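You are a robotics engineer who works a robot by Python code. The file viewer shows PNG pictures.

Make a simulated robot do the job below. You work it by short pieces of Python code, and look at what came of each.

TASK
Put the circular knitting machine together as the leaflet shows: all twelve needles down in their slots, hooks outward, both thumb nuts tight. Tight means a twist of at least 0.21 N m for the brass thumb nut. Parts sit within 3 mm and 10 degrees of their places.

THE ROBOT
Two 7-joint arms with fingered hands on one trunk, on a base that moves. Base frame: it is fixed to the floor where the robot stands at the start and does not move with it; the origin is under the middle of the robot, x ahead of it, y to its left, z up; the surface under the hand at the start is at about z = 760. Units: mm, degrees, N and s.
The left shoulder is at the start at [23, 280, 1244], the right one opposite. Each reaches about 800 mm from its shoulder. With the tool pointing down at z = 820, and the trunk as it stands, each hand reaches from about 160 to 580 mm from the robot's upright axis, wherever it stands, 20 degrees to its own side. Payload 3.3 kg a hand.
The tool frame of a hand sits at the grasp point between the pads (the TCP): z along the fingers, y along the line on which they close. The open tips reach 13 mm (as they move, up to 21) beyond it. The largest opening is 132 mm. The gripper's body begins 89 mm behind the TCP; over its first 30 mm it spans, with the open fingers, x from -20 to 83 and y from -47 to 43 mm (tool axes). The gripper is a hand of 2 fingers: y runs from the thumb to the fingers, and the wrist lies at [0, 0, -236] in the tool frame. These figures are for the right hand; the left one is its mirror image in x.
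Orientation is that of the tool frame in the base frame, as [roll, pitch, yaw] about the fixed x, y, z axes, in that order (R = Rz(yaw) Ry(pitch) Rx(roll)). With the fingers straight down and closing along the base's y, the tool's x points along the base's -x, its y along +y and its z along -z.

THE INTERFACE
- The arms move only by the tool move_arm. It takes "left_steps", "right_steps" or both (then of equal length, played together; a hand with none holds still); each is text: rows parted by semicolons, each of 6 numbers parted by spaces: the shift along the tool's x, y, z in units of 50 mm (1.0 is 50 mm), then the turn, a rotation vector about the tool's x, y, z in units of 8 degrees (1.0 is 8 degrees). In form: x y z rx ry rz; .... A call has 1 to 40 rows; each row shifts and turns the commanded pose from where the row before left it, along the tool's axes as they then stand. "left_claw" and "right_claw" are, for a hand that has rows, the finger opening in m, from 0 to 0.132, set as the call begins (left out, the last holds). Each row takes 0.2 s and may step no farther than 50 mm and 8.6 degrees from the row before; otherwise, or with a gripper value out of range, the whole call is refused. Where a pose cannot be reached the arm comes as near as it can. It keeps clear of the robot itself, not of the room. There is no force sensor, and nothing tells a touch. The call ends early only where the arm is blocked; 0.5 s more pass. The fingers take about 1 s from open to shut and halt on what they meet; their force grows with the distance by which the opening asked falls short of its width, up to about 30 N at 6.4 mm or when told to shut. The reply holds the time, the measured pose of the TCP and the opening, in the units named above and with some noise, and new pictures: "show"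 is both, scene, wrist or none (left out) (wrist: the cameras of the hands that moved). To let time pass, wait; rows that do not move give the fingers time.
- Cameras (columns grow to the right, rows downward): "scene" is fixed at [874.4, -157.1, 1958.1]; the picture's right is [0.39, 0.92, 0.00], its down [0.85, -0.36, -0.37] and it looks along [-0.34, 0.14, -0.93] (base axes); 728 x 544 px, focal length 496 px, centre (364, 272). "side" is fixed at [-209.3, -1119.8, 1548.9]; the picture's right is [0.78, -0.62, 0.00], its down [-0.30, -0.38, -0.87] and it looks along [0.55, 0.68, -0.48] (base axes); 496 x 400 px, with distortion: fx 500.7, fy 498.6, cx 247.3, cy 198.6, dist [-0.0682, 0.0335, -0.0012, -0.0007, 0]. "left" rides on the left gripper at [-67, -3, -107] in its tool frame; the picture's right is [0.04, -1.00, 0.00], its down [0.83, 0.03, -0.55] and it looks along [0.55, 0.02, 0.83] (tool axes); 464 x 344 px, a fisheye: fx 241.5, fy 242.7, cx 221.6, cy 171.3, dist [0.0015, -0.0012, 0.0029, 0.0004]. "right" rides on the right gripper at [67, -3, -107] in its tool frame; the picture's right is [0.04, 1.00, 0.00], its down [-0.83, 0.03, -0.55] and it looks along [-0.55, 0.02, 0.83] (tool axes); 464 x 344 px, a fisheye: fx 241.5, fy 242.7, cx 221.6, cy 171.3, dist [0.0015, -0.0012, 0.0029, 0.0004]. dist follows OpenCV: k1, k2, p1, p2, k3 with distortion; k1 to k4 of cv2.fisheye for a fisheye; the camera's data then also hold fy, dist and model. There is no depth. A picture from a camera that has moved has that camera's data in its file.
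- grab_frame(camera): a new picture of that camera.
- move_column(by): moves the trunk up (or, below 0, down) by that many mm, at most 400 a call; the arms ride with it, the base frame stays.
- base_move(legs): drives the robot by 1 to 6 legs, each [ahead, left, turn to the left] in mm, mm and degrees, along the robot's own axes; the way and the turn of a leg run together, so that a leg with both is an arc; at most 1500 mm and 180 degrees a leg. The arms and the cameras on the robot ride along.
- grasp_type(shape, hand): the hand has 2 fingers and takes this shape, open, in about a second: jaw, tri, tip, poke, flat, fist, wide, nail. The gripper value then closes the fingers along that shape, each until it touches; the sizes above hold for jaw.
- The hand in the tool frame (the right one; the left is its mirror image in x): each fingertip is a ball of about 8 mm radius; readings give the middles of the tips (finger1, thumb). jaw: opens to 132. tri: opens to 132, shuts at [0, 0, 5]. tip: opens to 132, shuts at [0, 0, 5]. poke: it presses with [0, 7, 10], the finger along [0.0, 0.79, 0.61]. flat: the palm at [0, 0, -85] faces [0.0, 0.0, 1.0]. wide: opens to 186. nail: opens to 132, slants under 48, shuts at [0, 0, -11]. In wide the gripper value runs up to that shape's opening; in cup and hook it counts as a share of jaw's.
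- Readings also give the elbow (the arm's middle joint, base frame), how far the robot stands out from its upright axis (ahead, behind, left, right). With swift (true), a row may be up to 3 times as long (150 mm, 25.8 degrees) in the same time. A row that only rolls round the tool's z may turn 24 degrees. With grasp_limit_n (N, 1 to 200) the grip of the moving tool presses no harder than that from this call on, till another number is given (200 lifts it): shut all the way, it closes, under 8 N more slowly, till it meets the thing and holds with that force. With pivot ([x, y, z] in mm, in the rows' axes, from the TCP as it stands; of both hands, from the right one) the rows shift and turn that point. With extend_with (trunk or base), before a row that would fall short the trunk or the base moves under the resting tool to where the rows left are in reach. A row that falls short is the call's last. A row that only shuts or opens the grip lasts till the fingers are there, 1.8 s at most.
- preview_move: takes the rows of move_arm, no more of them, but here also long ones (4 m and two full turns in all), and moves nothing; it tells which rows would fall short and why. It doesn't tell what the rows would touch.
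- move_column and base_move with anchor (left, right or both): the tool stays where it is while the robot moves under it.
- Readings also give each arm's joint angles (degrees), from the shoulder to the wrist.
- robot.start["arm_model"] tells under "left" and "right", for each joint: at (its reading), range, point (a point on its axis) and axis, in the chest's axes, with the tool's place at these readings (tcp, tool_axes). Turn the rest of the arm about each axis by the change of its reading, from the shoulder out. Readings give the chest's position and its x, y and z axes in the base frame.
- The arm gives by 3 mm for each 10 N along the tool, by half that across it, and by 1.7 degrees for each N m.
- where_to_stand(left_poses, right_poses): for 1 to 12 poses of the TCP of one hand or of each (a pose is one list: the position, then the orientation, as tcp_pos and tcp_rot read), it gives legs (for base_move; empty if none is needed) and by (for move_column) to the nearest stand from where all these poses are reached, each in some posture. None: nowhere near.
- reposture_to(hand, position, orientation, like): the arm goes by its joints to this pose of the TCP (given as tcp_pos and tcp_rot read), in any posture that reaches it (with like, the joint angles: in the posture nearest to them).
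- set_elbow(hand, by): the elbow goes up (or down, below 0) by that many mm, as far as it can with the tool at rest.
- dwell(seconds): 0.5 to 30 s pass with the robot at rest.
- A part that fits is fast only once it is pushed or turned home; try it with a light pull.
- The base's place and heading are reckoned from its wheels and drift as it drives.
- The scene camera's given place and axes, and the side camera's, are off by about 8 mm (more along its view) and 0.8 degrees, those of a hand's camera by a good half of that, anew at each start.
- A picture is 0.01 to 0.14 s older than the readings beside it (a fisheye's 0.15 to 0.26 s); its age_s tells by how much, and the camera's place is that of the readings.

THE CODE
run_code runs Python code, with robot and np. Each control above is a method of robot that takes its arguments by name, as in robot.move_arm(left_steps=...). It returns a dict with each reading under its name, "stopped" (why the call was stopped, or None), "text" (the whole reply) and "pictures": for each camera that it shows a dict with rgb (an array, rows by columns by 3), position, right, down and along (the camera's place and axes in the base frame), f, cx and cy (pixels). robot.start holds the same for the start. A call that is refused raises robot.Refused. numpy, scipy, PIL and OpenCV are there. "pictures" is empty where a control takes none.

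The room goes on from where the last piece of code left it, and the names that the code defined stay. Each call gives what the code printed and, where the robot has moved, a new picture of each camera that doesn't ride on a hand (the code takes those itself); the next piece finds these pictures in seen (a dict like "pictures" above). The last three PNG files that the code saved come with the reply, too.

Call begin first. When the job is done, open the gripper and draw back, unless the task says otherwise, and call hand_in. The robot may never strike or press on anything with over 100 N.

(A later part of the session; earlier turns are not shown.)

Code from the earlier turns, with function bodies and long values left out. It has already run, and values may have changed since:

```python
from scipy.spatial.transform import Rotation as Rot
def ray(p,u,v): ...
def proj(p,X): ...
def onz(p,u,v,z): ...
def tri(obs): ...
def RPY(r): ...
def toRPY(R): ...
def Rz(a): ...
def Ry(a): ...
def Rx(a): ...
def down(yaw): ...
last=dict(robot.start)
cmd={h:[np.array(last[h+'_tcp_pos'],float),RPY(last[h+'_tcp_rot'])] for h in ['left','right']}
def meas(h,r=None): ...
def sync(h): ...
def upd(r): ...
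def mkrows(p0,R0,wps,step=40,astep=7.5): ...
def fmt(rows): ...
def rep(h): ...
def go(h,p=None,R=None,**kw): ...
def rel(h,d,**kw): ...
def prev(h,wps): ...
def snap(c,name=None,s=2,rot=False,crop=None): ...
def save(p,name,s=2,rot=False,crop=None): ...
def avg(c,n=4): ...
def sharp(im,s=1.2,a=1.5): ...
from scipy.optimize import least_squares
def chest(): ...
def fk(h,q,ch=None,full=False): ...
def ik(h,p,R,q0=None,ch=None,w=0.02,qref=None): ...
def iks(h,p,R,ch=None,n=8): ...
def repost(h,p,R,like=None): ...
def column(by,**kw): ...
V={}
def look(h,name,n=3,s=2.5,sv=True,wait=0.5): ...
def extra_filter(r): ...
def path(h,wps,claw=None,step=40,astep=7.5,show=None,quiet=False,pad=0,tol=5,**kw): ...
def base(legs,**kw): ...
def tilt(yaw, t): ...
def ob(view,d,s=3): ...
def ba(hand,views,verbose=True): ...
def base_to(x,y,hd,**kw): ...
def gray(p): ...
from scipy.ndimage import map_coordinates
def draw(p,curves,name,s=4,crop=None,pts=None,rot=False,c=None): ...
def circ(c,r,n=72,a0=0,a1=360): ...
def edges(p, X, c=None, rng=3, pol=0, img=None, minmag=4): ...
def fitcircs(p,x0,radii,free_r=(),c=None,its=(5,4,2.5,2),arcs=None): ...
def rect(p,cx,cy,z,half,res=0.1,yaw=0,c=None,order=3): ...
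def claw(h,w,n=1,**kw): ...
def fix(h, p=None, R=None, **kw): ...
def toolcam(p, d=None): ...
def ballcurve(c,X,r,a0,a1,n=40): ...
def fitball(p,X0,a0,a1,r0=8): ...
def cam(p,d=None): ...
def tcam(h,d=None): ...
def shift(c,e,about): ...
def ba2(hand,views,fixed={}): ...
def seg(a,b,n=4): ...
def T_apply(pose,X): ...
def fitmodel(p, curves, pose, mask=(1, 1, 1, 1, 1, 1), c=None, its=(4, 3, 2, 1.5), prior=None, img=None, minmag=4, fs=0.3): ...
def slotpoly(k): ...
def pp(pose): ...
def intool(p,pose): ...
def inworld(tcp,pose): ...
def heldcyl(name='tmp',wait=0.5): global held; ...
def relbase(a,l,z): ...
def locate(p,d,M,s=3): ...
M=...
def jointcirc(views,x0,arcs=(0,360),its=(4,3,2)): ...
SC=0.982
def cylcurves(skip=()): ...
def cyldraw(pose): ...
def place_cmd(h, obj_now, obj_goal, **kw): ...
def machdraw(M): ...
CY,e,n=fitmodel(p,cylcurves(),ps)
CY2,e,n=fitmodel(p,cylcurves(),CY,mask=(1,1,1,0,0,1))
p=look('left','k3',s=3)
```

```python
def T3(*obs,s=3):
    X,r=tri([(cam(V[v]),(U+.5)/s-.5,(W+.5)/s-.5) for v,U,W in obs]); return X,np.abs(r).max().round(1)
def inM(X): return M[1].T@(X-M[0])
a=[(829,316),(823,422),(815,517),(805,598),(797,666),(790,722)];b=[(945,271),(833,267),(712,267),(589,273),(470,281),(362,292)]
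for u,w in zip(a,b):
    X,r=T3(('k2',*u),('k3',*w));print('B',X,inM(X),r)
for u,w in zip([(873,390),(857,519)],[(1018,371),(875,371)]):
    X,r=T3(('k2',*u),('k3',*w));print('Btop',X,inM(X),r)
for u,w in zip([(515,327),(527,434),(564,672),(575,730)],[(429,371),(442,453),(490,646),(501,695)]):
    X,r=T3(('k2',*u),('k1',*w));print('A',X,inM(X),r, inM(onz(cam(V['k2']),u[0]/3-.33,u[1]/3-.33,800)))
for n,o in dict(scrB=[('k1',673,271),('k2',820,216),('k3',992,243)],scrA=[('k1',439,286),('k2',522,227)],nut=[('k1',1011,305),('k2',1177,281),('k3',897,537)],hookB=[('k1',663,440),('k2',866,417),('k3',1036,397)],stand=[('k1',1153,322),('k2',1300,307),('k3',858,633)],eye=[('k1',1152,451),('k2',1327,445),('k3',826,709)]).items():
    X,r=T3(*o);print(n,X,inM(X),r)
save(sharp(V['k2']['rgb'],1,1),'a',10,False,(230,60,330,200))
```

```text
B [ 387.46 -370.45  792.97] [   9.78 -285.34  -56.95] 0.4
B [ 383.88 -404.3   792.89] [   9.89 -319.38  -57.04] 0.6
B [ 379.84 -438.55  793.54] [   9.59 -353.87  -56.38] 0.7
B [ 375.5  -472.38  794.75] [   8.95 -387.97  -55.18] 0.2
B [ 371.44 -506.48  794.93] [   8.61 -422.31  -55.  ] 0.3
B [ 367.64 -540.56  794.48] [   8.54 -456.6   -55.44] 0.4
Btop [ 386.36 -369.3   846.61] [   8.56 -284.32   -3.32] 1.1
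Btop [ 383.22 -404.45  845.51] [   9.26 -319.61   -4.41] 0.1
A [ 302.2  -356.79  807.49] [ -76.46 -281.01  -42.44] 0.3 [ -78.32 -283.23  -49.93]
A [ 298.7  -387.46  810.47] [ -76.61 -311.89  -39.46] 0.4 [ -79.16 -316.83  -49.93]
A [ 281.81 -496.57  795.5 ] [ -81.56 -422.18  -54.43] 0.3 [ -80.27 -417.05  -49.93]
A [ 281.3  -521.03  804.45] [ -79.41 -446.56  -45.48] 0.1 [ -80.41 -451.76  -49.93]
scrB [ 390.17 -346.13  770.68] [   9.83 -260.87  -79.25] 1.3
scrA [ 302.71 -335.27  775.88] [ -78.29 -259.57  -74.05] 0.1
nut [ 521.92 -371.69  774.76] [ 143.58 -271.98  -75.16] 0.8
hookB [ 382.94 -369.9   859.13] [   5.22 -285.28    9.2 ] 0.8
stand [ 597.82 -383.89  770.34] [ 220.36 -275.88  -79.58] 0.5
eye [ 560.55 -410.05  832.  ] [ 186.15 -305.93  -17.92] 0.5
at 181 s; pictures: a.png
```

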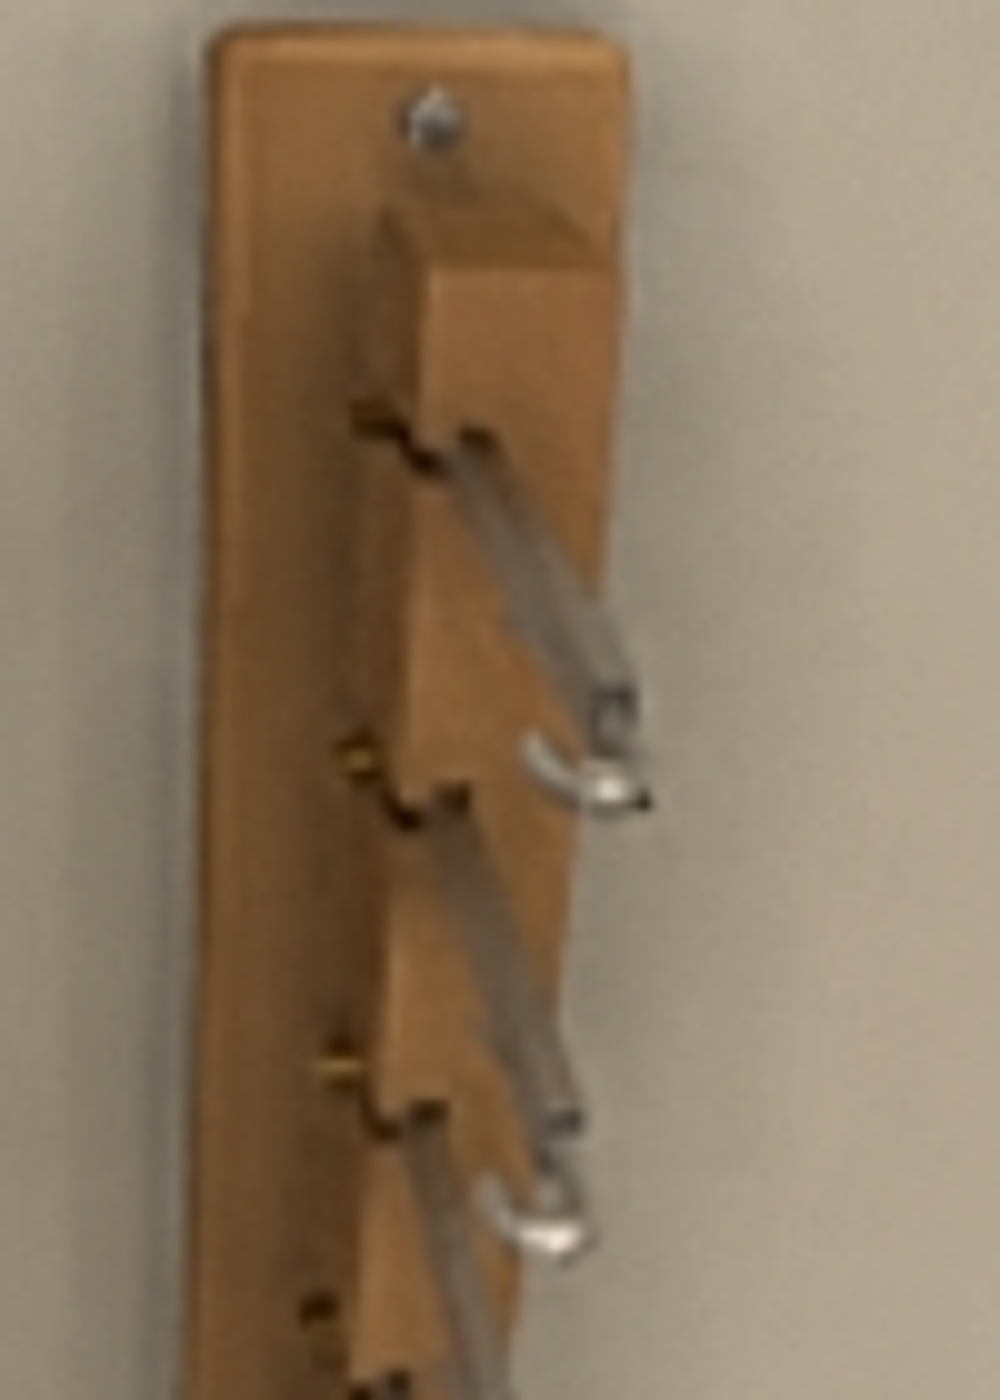

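```python
def Mw(x,y,z): return M[0]*[1,1,0]+M[1]@np.array([x,y,0.])+[0,0,z]
YB=-96.25
def rackpos(r,k): return Mw(9.4 if r=='B' else -79.6,-285.0-34.2*k,794)
n0=rackpos('B',0);print(n0)
path('left',[([385,-400,910],down(-40)),([n0[0],n0[1],900],down(YB))],claw=28)
fix('left',[n0[0],n0[1],885],down(YB),step=10)
fix('left',[n0[0],n0[1],841],down(YB),step=10)
p=look('left','g0',sv=False)
print(last['left_opening'],last['left_fingertips'])
draw(p,[seg(n0,n0+[0,0,52])],'a',8,(160,70,290,220),pts=[n0,n0+[0,0,52]]+[meas('left')[0]+meas('left')[1]@np.array(t) for t in last['left_fingertips']]);
```

```text
[ 387.12 -370.07  794.  ]
left pos [ 387.4 -370.4  900.3] rot [179.8  -0.2 -96. ] err [ 0.28 -0.33  0.3 ] aerr [-0.18  0.22  0.25] open 26.8 q [  90.   28. -120.   85.  -60.    2.  -26.] t 184.3
left pos [ 388.9 -370.1  885.7] rot [179.7  -0.2 -96.5] err [ 1.78 -0.03  0.7 ] aerr [-0.17  0.32 -0.25] open 26.8 q [  88.   27. -120.   82.  -58.    2.  -28.] t 185.1
left pos [ 386.1 -369.9  840.9] rot [-179.8    0.5  -96. ] err [-1.02  0.17 -0.1 ] aerr [ 0.48 -0.25  0.25] open 26.8 q [  81.   24. -122.   76.  -54.   -0.  -30.] t 186.7
26.8 [[0.4, 21.2, 5.0], [0.4, -21.2, 5.1]]
at 187 s; pictures: scene, side, a.png
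```

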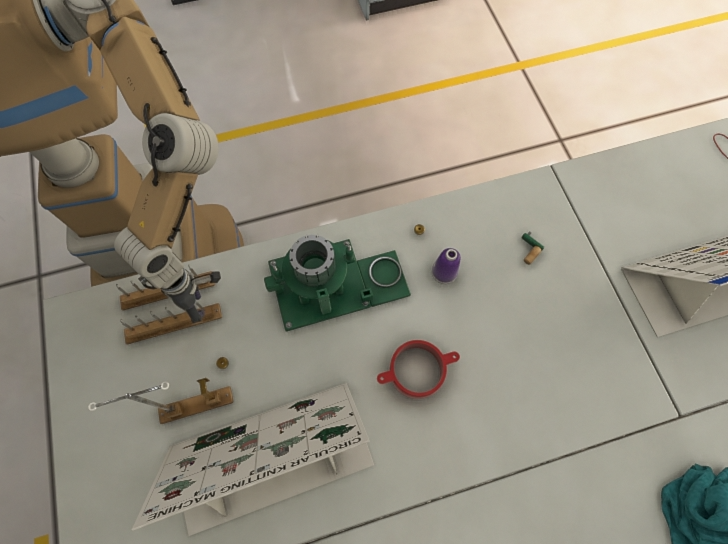

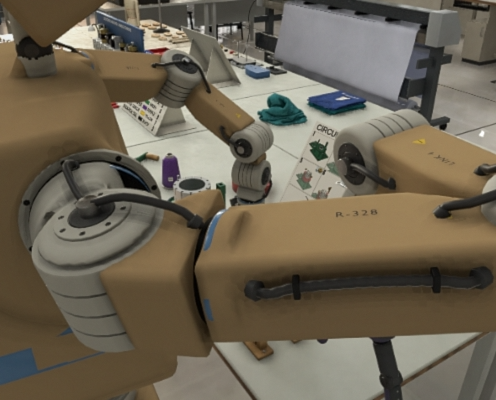

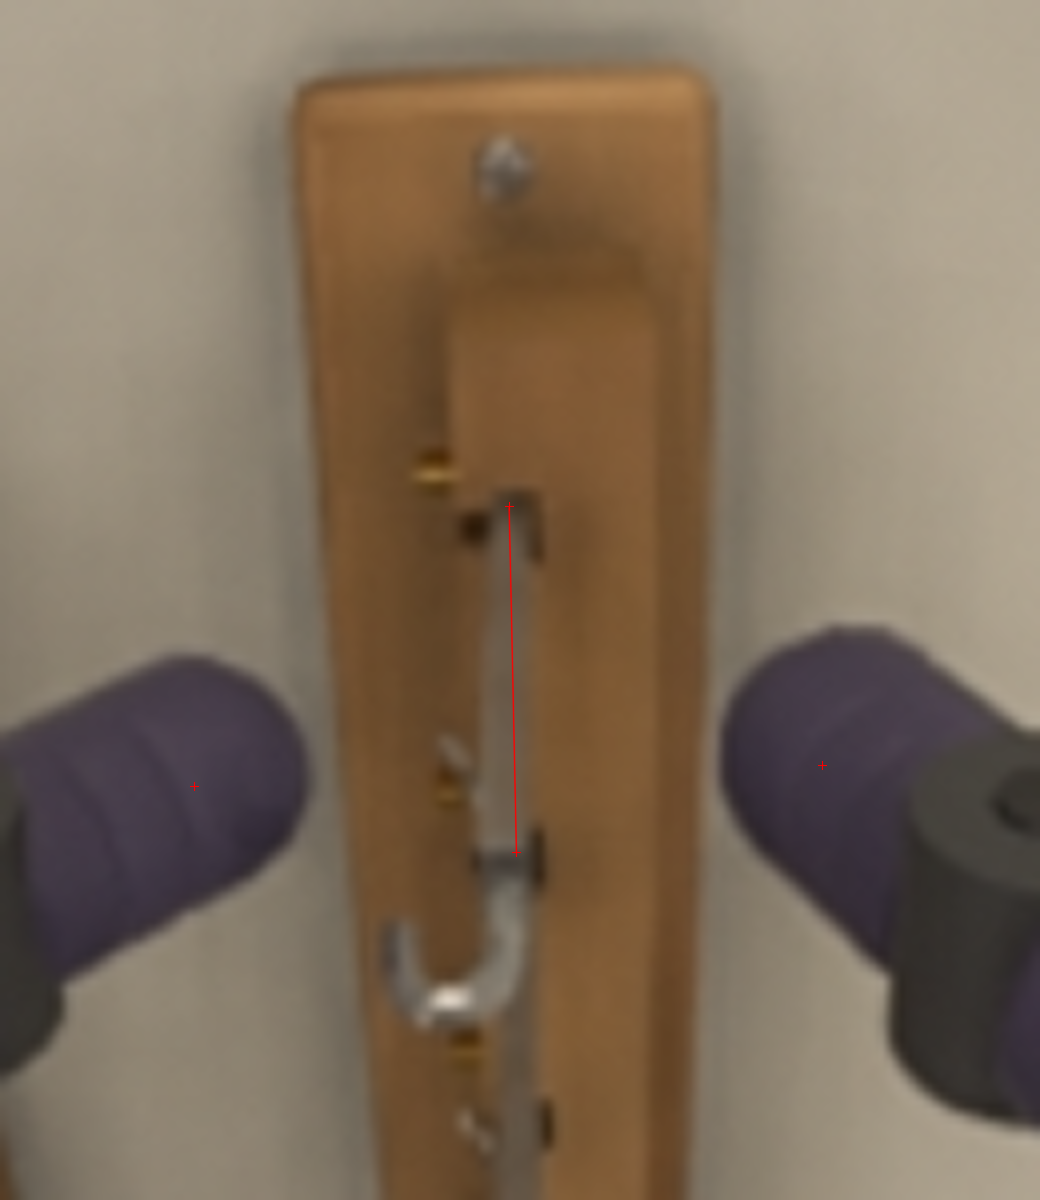

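```python
def trel(h,d,**kw): return rel(h,cmd[h][1]@np.array(d,float),**kw)
trel('left',[1.6,0.5,0],step=3)
claw('left',10,1)
p=look('left','g1',sv=False)
claw('left',0,2)
p2=look('left','g2',sv=False)
rel('left',[0,0,45],step=8)
p3=look('left','g3',sv=False)
print(last['left_opening'],last['left_fingertips'])
def strip(ps,crop,s,name,sh=False):
    ims=[(sharp(q['rgb'],1,1) if sh else q['rgb'])[crop[1]:crop[3],crop[0]:crop[2]] for q in ps]
    save(np.hstack(ims),name,s)
strip([p,p2,p3],(190,80,260,210),7,'a')
```

```text
left pos [ 387.1 -370.5  840.6] rot [-179.7    0.3  -96. ] err [ 0.65  1.1  -0.4 ] aerr [ 0.27 -0.33  0.25] open 26.8 q [  81.   24. -121.   76.  -54.   -0.  -30.] t 187.5
open 7.5 [[0.1, 7.5, 3.5], [-0.3, -9.0, 3.2]]  
open 5.1 [[-0.2, 6.4, 2.8], [-0.3, -5.3, 1.5]]  
left pos [ 386.2 -372.5  886.2] rot [-179.7    0.2  -96. ] err [-0.25 -0.9   0.2 ] aerr [ 0.17 -0.32  0.25] open 5.1 q [  87.   26. -120.   83.  -58.    0.  -27.] t 192.6
5.1 [[-0.2, 6.4, 2.8], [-0.3, -5.3, 1.5]]
at 193 s; pictures: scene, side, a.png
```

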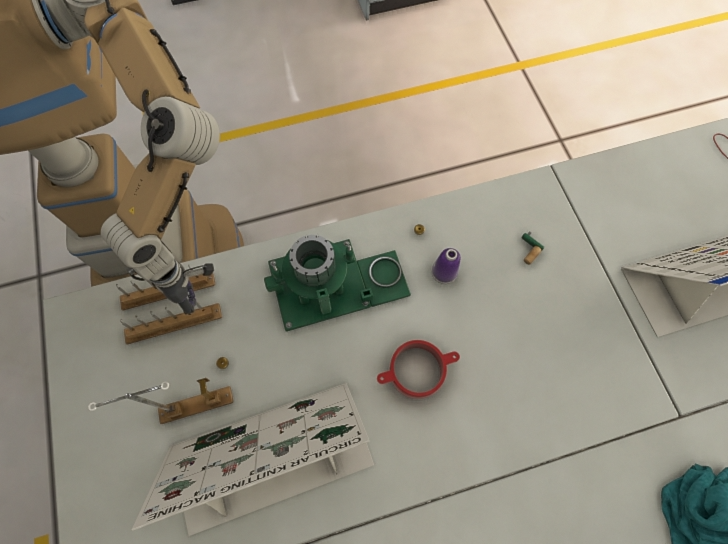

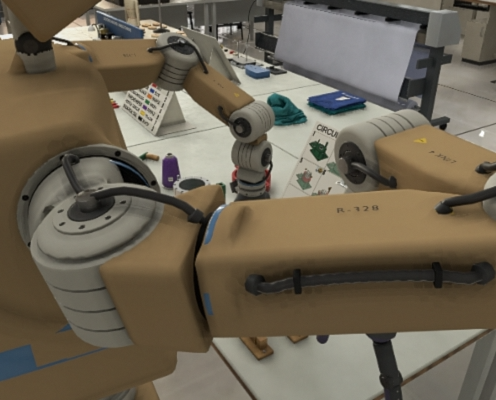

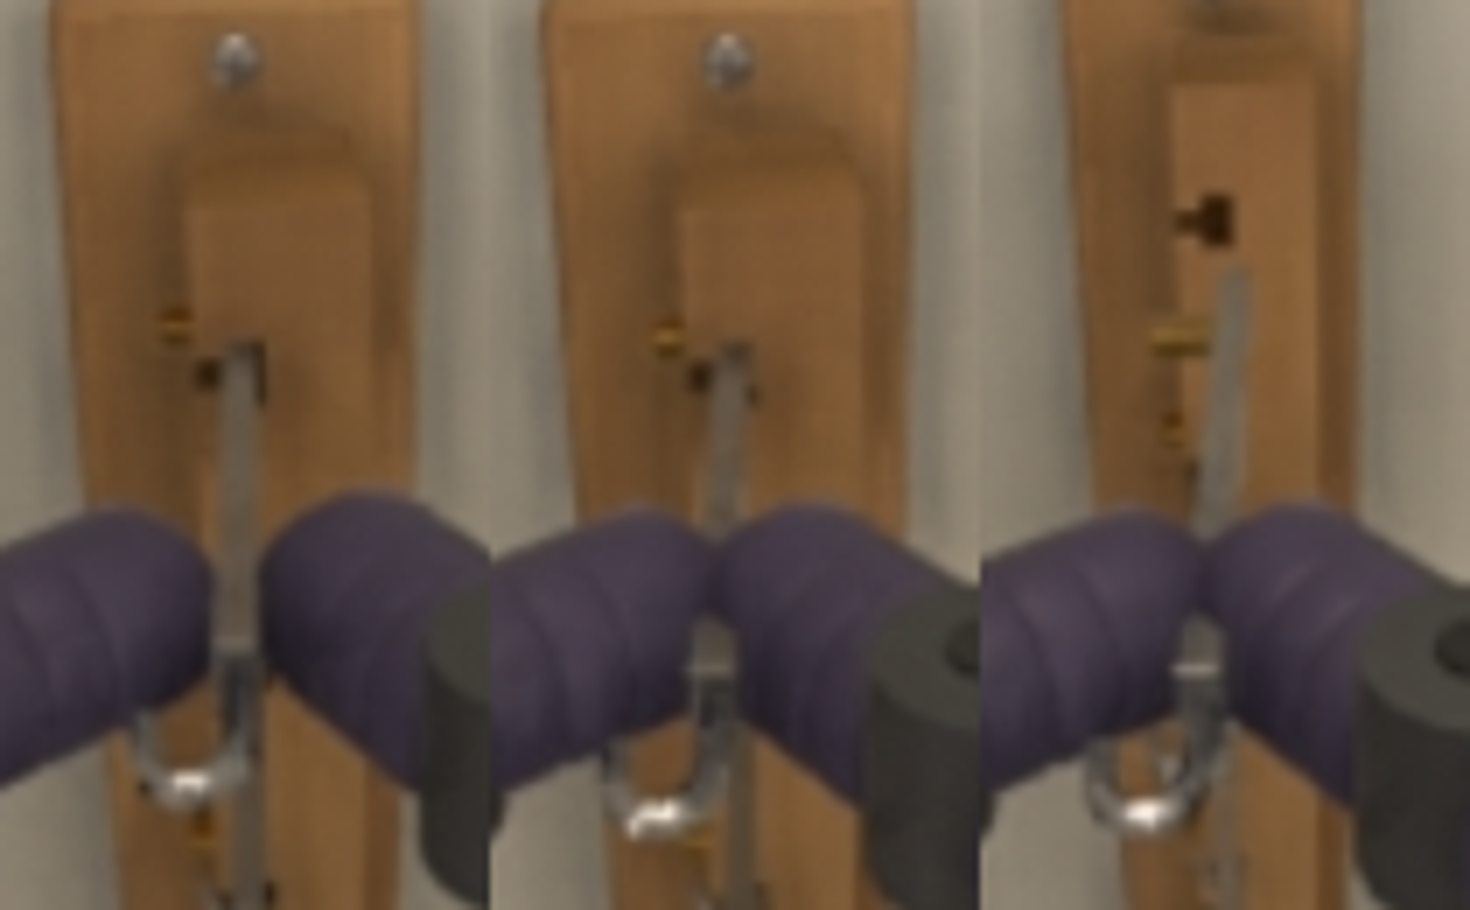

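```python
X,r=tri([(cam(V['g3']),190+(1213-980)/7-.5,80+220/7-.5),(cam(V['g0']),160+519/8-.5,70+527/8-.5)]);print(X,r)
c0=CY[0]
path('left',[([387,-372,960],None),([400,-200,1030],None),([c0[0],c0[1]+20,1020],None)],step=25)
p=look('left','n1',s=3,n=5)
save(sharp(p['rgb'],1,1),'a',10,False,(180,85,270,210))
```

```text
[ 387.1  -370.99  796.24] [array([ 0.85, -0.07]), array([-1.05,  0.09])]
left pos [ 407.9  -66.7 1022.2] rot [-179.8    0.2  -96. ] err [-0.63 -0.77  2.2 ] aerr [ 0.18 -0.22  0.25] open 5.1 q [ 114.   63. -131.   72.  -74.   16.  -77.] t 197.5
at 198 s; pictures: scene, side, n1.png, a.png
```

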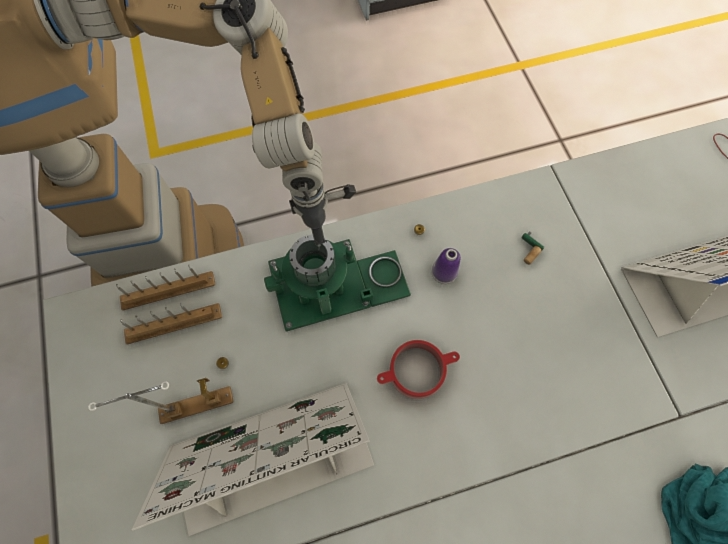

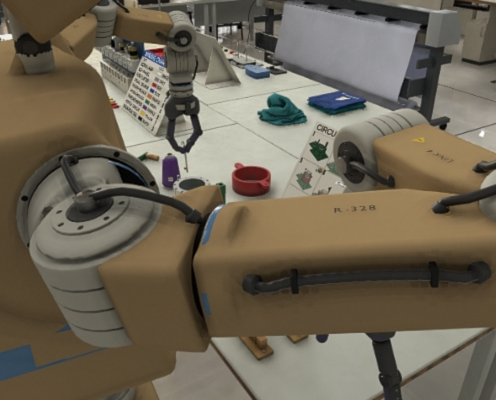

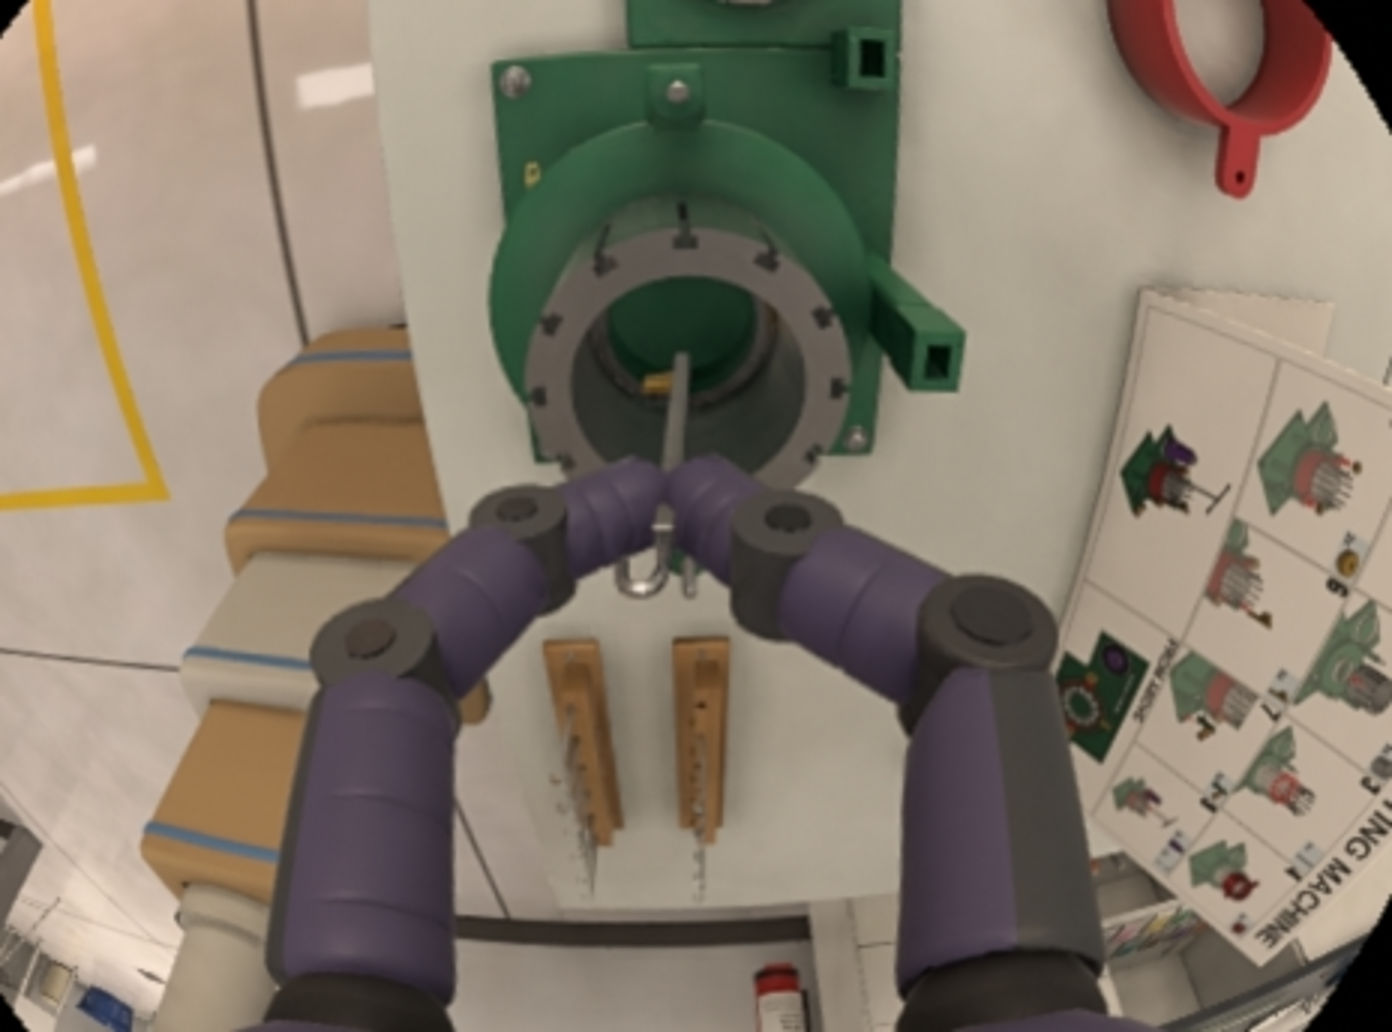

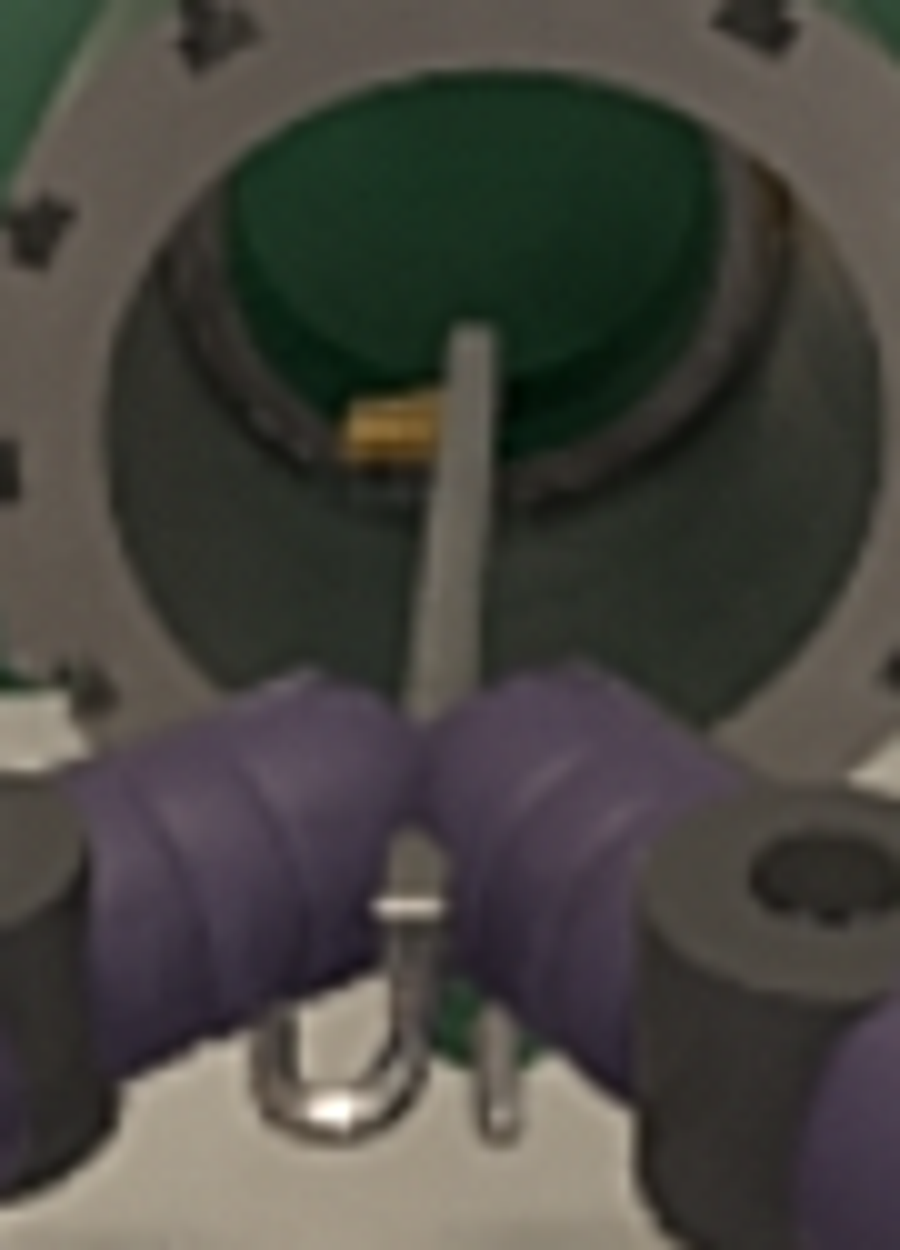

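```python
TC=tcam('left');print(TC['position'])
NW,NT=6.0,3.0
def onplane(c,u,v,axis,val):
    o,d=ray(c,u,v);return o+d*(val-o[axis])/d[axis]
def needle_line(p,v0=112,v1=151,uc=224,img=None,dbg=False):
    # bright bar on a dark ground: centre and width row by row, then the tip end
    g=p['rgb'][:,:,0].astype(float)*.5+p['rgb'][:,:,2].astype(float)*.5 if img is None else img
    rows=[];u=uc
    for v in range(v1,v0,-1):
        us=np.arange(u-9,u+9,0.1) if v==v1 else np.arange(u-5.5,u+5.5,0.1)
        f=lambda o: map_coordinates(g,[np.full_like(us,v),us+o],order=3,prefilter=True)
        d=f(.6)-f(-.6)
        best=None
        for w in np.arange(3.4,7.6,0.1):
            k=int(round(w*10)); sc_=np.minimum(d[:-k],-d[k:])+0.3*(d[:-k]-d[k:]); j=np.argmax(sc_)
            if best is None or sc_[j]>best[0]: best=(sc_[j],us[j]+w/2,w)
        rows.append((v,best[1],best[2],best[0]))
        if best[0]>12 and (v==v1 or abs(best[1]-u)<1): u=best[1]
    return np.array(rows)
R_=needle_line(V['n1']);print(R_.round(2))
```

```text
[ -69.17   -2.18 -103.72]
[[151.   224.     6.6   40.53]
 [150.   224.1    6.6   42.34]
 [149.   224.05   6.7   46.48]
 [148.   224.1    6.5   46.94]
 [147.   224.15   6.5   48.65]
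 [146.   224.15   6.4   46.51]
 [145.   224.25   6.4   44.59]
 [144.   224.35   6.2   42.69]
 [143.   224.6    5.7   40.11]
 [142.   224.7    5.4   41.95]
 [141.   224.85   5.5   39.03]
 [140.   224.95   5.6   39.11]
 [139.   225.     5.5   41.45]
 [138.   225.2    6.    43.77]
 [137.   225.35   6.1   47.46]
 [136.   225.4    6.3   49.42]
 [135.   225.45   6.1   51.94]
 [134.   225.5    6.1   49.03]
 [133.   225.75   5.7   46.27]
 [132.   225.8    5.5   48.54]
 [131.   225.9    5.4   45.66]
 [130.   226.05   5.3   41.09]
 [129.   226.05   5.2   37.17]
 [128.   226.15   5.    28.89]
 [127.   226.2    5.1   24.64]
 [126.   226.2    5.2   25.93]
 [125.   226.3    5.2   23.64]
 [124.   226.25   5.3   30.4 ]
 [123.   226.4    4.9   44.28]
 [122.   226.55   4.7   55.04]
 [121.   226.55   4.6   52.88]
 [120.   226.6    4.5   53.64]
 [119.   226.65   4.3   53.74]
 [118.   226.65   4.2   45.24]
 [117.   226.7    4.1   25.19]
 [116.   227.     4.4    4.27]
 [115.   223.9    3.4    1.33]
 [114.   223.9    3.4    1.17]
 [113.   228.9    3.4    1.14]]
at 198 s; pictures: none, as the robot has not moved
```

```python
def needle_img(p,dbg=False):
    g=p['rgb'][:,:,0].astype(float)*.5+p['rgb'][:,:,2].astype(float)*.5
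    R_=needle_line(p,v0=104,img=g)
    good=R_[:,3]>15
    # contiguous from the fingers on
    vend=R_[-1,0]
    for i in range(len(R_)-2):
        if R_[i,0]<126 and not good[i] and not good[i+1]: vend=R_[i,0];break
    S=R_[good&(R_[:,0]>vend+1)]
    s=least_squares(lambda x:x[0]+x[1]*(S[:,0]-135)-S[:,1],[225,0],loss='cauchy',f_scale=.15);a,b=s.x
    vs=np.arange(vend-4,vend+5,0.05)
    prof=lambda o:np.mean([map_coordinates(g,[vs+o,a+b*(vs+o-135)+k],order=3) for k in (-.8,0,.8)],0)
    d=prof(.7)-prof(-.7);j=np.argmax(d);w=np.clip(d-.6*d[j],0,None)*(np.abs(vs-vs[j])<1.5);vt=(w*vs).sum()/w.sum()
    return dict(a=a,b=b,vt=vt,res=np.median(np.abs(s.fun)),n=len(S),w=np.median(S[S[:,0]<vt+8,2]),con=d[j])
def needle_pose(ni,ztip=None,xg=0.):
    # returns tip centre and unit axis (towards the tip) in the tool frame
    ut=ni['a']+ni['b']*(ni['vt']-135)
    near=onplane(TC,ut,ni['vt'],0,xg-NW/2) if ztip is None else onplane(TC,ut,ni['vt'],2,ztip)
    tip=near+[NW/2,0,0]
    vg=163.; G=onplane(TC,ni['a']+ni['b']*(vg-135),vg,0,xg-NW/2)+[NW/2,0,0]
    ax=tip-G;ax/=np.linalg.norm(ax)
    return tip,ax,G
ni=needle_img(V['n1']);print(ni);print(needle_pose(ni))
print('top edge',onplane(TC,221,175.1,0,-3))
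def cyl_tool(p,guess,its=(4,3,2,1.5),prior=(3,3,3,.25,.25,2)):
    g=intool(p,guess)
    ps,e,n=fitmodel(p,cylcurves(),g,c=TC,its=its,prior=prior,minmag=3)
    return ps,e,n
ct,e,n=cyl_tool(V['n1'],CY);print(pp(ct),e,n,pp(inworld(V['n1']['tcp'],ct)))
draw(V['n1'],cyldraw(ct),'a',8,(165,65,295,175),c=TC);
print('g2 bottom height', V['g2']['tcp'][0])
```

```text
{'a': np.float64(225.38415073639777), 'b': np.float64(-0.09034109224365967), 'vt': np.float64(117.11844615426756), 'res': np.float64(0.10255819182869175), 'n': 34, 'w': np.float64(4.650000000000001), 'con': np.float64(35.94767469487934)}
(array([ 0.  , -3.53, 69.45]), array([ 0.  , -0.05,  1.  ]), array([ 0.  , -0.13,  3.4 ]))
top edge [-3.    0.8  -7.61]
[  18.7    -5.3    94.43 -179.71   -0.35  -89.6 ] 0.10505395036532612 225 [411.68 -85.66 927.83   0.5    0.15  -6.39]
g2 bottom height [ 385.6 -373.6  841.3]
at 198 s; pictures: a.png
```

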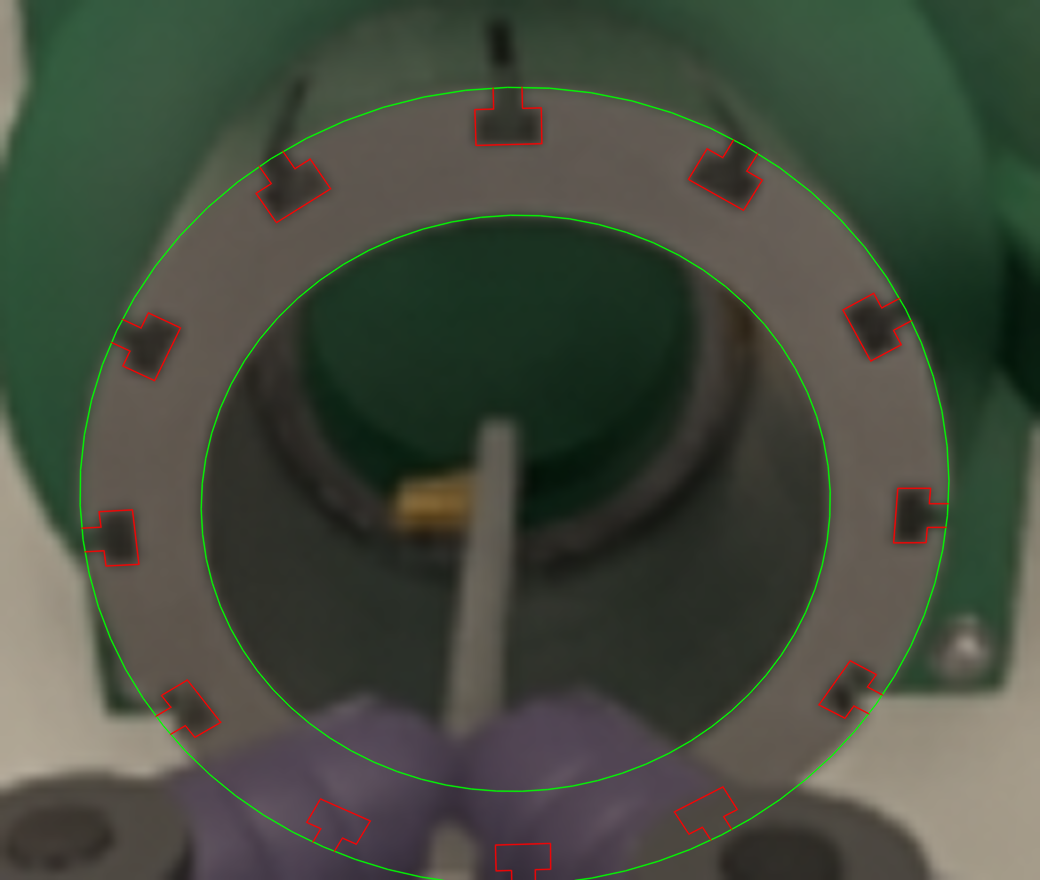

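```python
RS=45.75*SC
def frame(o,z,yhint):
    z=z/np.linalg.norm(z);y=yhint-z*(z@yhint);y/=np.linalg.norm(y);return np.array(o,float),np.c_[np.cross(y,z),y,z]
def slotframe(ct,k,sgn=1):
    rad=ct[1]@Rz(30*k)@np.array([1,0,0.]);return frame(ct[0]+rad*RS,-ct[1][:,2],sgn*rad)
def tmove(h,t,R=None,**kw):
    p0,R0=cmd[h]; return go(h,p0+R0@t,R0 if R is None else R0@R,**kw)
def servo_delta(N,S,hgt,rot=True):
    R=S[1]@N[1].T if rot else np.eye(3)
    return S[0]-S[1][:,2]*hgt-R@N[0],R
def offs(N,S):
    return S[1].T@(N[0]-S[0]),np.degrees(Rot.from_matrix(S[1].T@N[1]).as_rotvec())
tip,ax,G=needle_pose(ni);N=frame(tip,ax,np.array([0,1.,0]))
CYW=inworld(V['n1']['tcp'],ct)
S=slotframe(ct,6);print(offs(N,S))
t,R=servo_delta(N,S,12);print(t,np.degrees(Rot.from_matrix(R).as_rotvec()))
tmove('left',t,R,step=15)
def observe(k,sgn=1,name='tmp',n=2,wait=0.5):
    global CYW,ct,S
    p=look('left',name,sv=False,n=n,wait=wait)
    ct,e,nn=cyl_tool(p,CYW);CYW=inworld(p['tcp'],ct);S=slotframe(ct,k,sgn)
    o,a=offs(N,S);print('  off',o,'ang',a,'fit',round(e,2),nn,'cyl',pp(CYW))
    return p,o,a
def needledraw(N,L=77):
    r=np.array([[-NW/2,-NT/2,-L],[-NW/2,-NT/2,0],[-NW/2,NT/2,0],[-NW/2,NT/2,-L]]);return [(T_apply(N,r),(0,160,255))]
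p,o,a=observe(6)
t,R=servo_delta(N,S,5);tmove('left',t,R,step=5)
p,o,a=observe(6)
draw(p,cyldraw(ct)+needledraw(N),'a',10,(190,80,290,170),c=TC);
save(p,'b',10,crop=(190,80,290,170))
```

```text
(array([-18.82, -42.88, -24.86]), array([ 3.3 ,  0.28, -0.4 ]))
[18.81 39.09 12.61] [-3.3  -0.31  0.39]
left pos [ 365.4  -80.6 1009.2] rot [177.1   0.6 -96.8] err [-2.23 -0.23  1.81] aerr [ 0.26 -0.43 -0.16] open 5.1 q [ 115.   67. -130.   84.  -77.   11.  -70.] t 199.3
  off [ -0.04  -0.02 -11.18] ang [ 0.04 -0.18  0.2 ] fit 0.08 254 cyl [410.15 -84.88 928.23   0.42   0.19  -6.49]
left pos [ 365.5  -81.4 1002.4] rot [176.9   0.6 -96.7] err [-2.13 -1.22  1.19] aerr [ 0.45 -0.29 -0.26] open 5.1 q [ 114.   67. -130.   84.  -76.   11.  -70.] t 200.4
  off [ 0.4  -0.16 -5.36] ang [ 0.07 -0.18  0.18] fit 0.07 250 cyl [409.97 -85.49 927.52   0.42   0.23  -6.51]
at 201 s; pictures: scene, side, a.png, b.png
```

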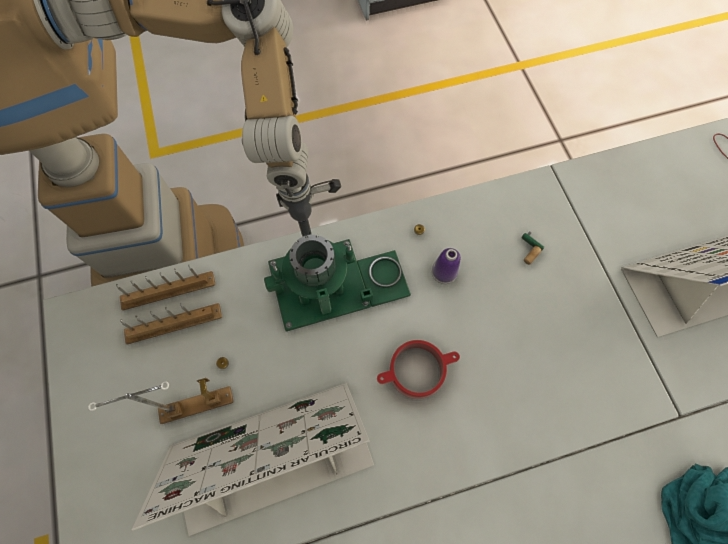

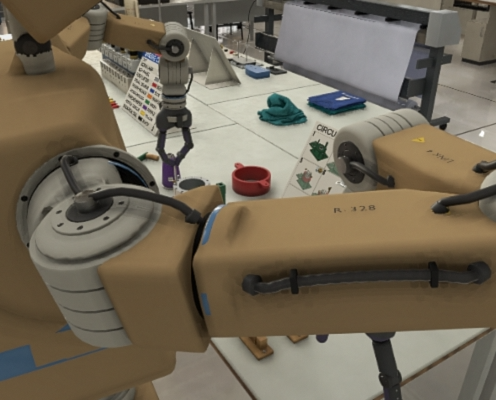

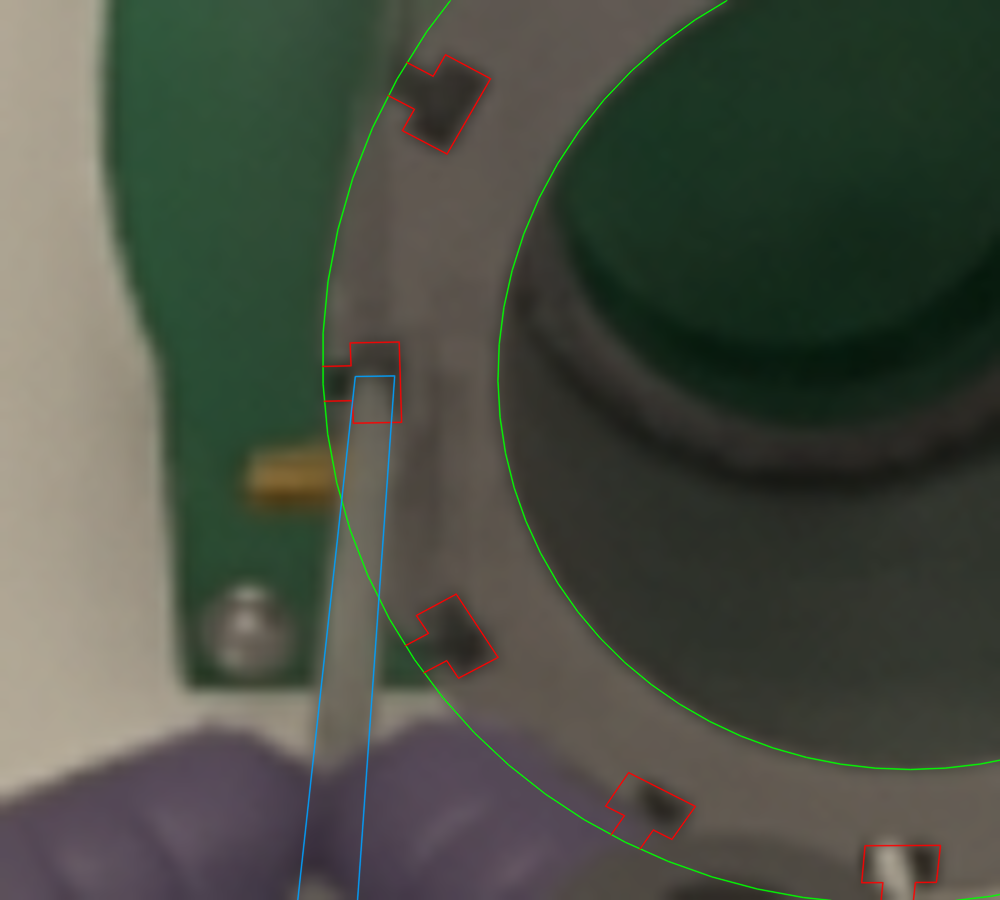

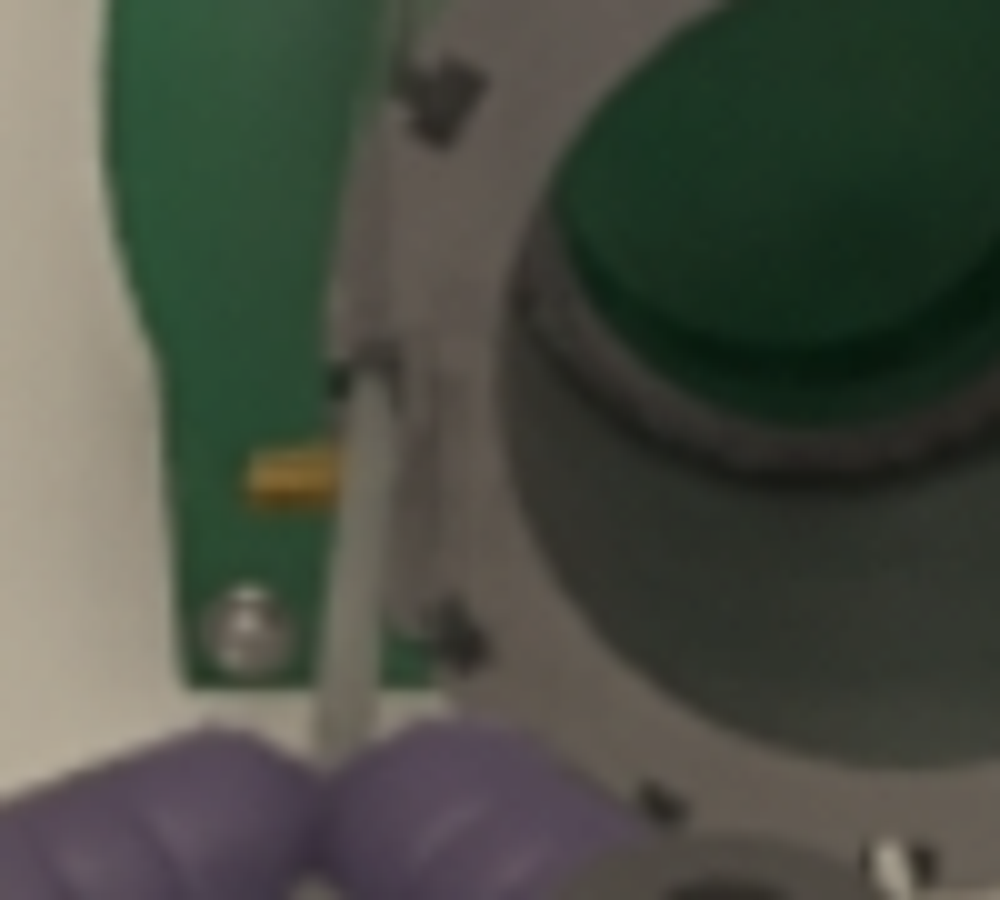

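```python
def butt(p,box=(205,112,240,145)):
    im=p['rgb'][box[1]:box[3],box[0]:box[2]].astype(float)
    y=im[:,:,0]-im[:,:,2]; w=np.clip(y-0.6*y.max(),0,None)
    vv,uu=np.mgrid[box[1]:box[3],box[0]:box[2]]
    return np.array([(w*uu).sum()/w.sum(),(w*vv).sum()/w.sum()])
print(butt(V['n1']),butt(p))
t,R=servo_delta(N,S,2,False);tmove('left',t,None,step=2,quiet=True);p,o,a=observe(6);print(butt(p))
ps_=[p]
t,R=servo_delta(N,S,0,False);tmove('left',t,None,step=2,quiet=True);p,o,a=observe(6);print(butt(p));ps_.append(p)
for i in range(2):
    tmove('left',S[1][:,2]*1.5,None,step=2,quiet=True);p,o,a=observe(6);print(butt(p));ps_.append(p)
strip(ps_,(208,100,244,160),10,'a')
```

```text
[218.9  127.52] [219.18 127.43]
  off [ 0.05  0.45 -2.11] ang [-0.   -0.15  0.21] fit 0.08 248 cyl [410.25 -85.41 927.74   0.45   0.15  -6.48]
[219.06 127.5 ]
  off [-0.08 -0.69 -0.26] ang [ 0.01 -0.15  0.22] fit 0.08 240 cyl [410.2  -85.11 927.68   0.45   0.16  -6.48]
[218.93 127.53]
  off [-0.7   0.08  1.75] ang [ 0.12 -0.19  0.25] fit 0.07 240 cyl [409.7  -85.42 927.19   0.41   0.27  -6.45]
[219.09 127.51]
  off [-0.55  0.14  3.52] ang [ 0.08 -0.19  0.25] fit 0.07 237 cyl [409.49 -85.79 927.7    0.41   0.23  -6.45]
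[219.07 127.53]
at 205 s; pictures: scene, side, a.png
```

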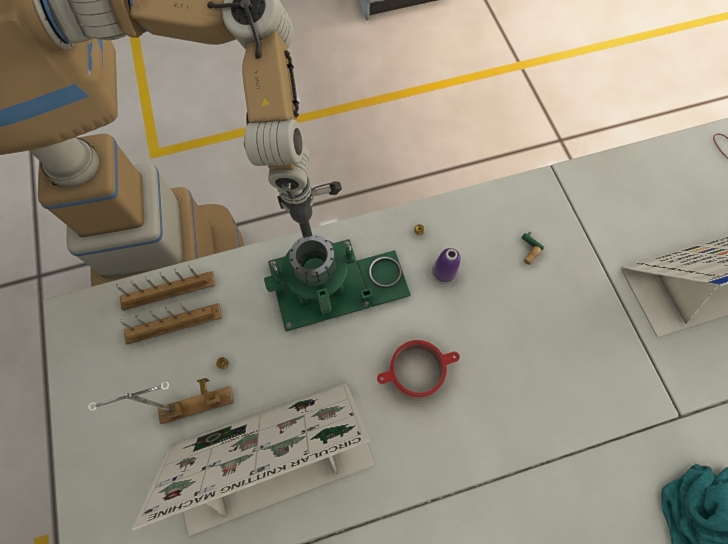

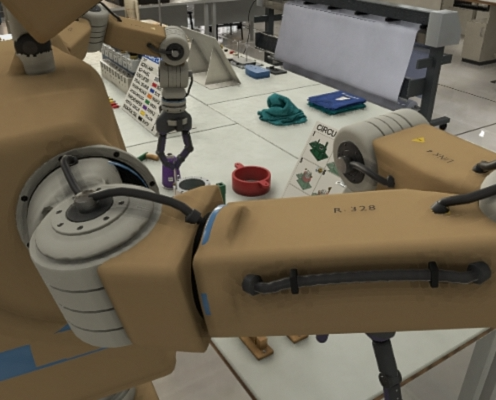

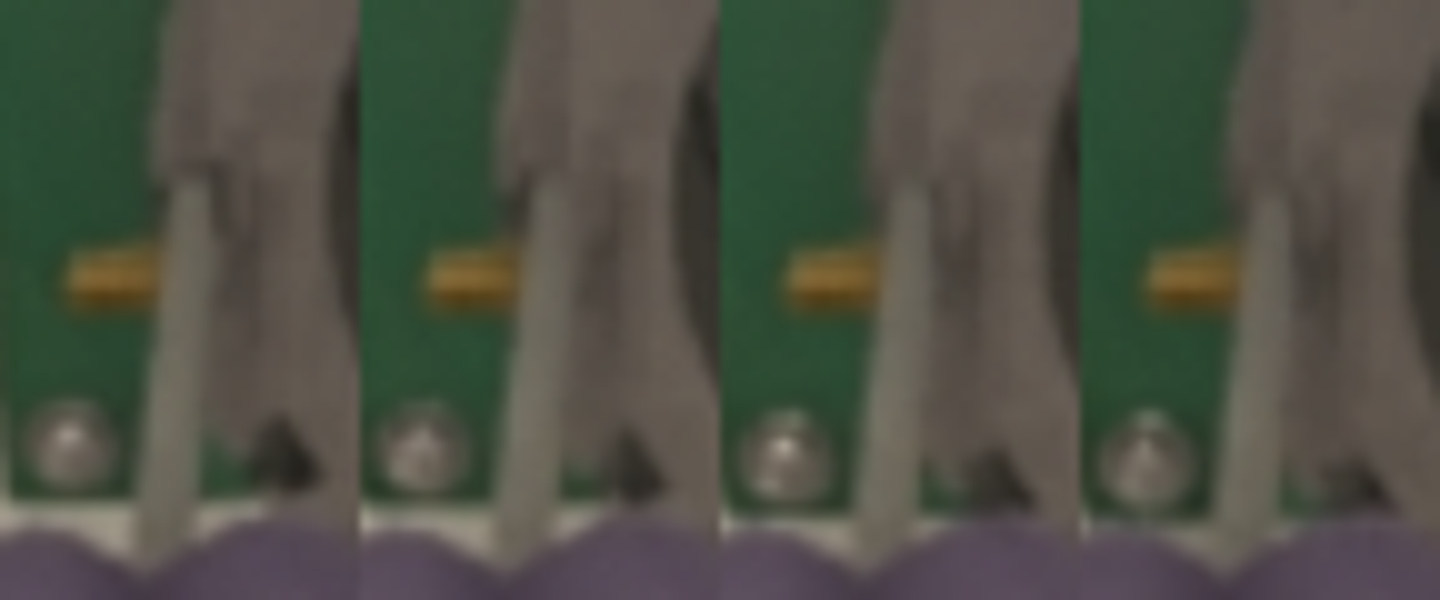

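```python
ps_=[]
for d in (8,13,18,24,34,44):
    t,R=servo_delta(N,S,-d,False); lat=t-S[1][:,2]*(t@S[1][:,2]); t=t-lat*0.6
    tmove('left',t,None,step=3,quiet=True);p,o,a=observe(6);print(d,butt(p,(195,112,235,160)));ps_.append(p)
    if abs(o[2]-d)>1.8: print('lagging');break
strip(ps_,(204,100,244,180),6,'a')
```

```text
off [-0.37  0.14  7.27] ang [ 0.01 -0.21  0.15] fit 0.07 234 cyl [410.6  -85.51 926.     0.39   0.16  -6.55]
8 [219.   128.91]
  off [ 0.15 -0.15 13.03] ang [ 0.08 -0.21  0.29] fit 0.08 220 cyl [410.12 -84.29 927.71   0.39   0.23  -6.4 ]
13 [218.95 128.68]
  off [ 0.52  0.11 18.01] ang [ 0.04 -0.21  0.24] fit 0.08 216 cyl [409.32 -84.33 927.03   0.39   0.19  -6.46]
18 [218.77 128.53]
  off [ 0.49 -0.28 24.24] ang [ 0.13 -0.1  -0.02] fit 0.09 199 cyl [410.24 -86.17 927.96   0.3    0.18  -6.32]
24 [217.19 128.73]
  off [-0.18 -0.76 33.66] ang [ 0.08 -0.09 -0.04] fit 0.09 202 cyl [410.48 -84.71 925.92   0.21   0.14  -6.34]
34 [216.52 130.04]
  off [ 0.06  0.41 43.02] ang [-0.24 -0.02  0.06] fit 0.1 197 cyl [409.34 -85.32 926.23   0.38  -0.19  -6.34]
44 [216.96 130.1 ]
at 214 s; pictures: scene, side, a.png
```

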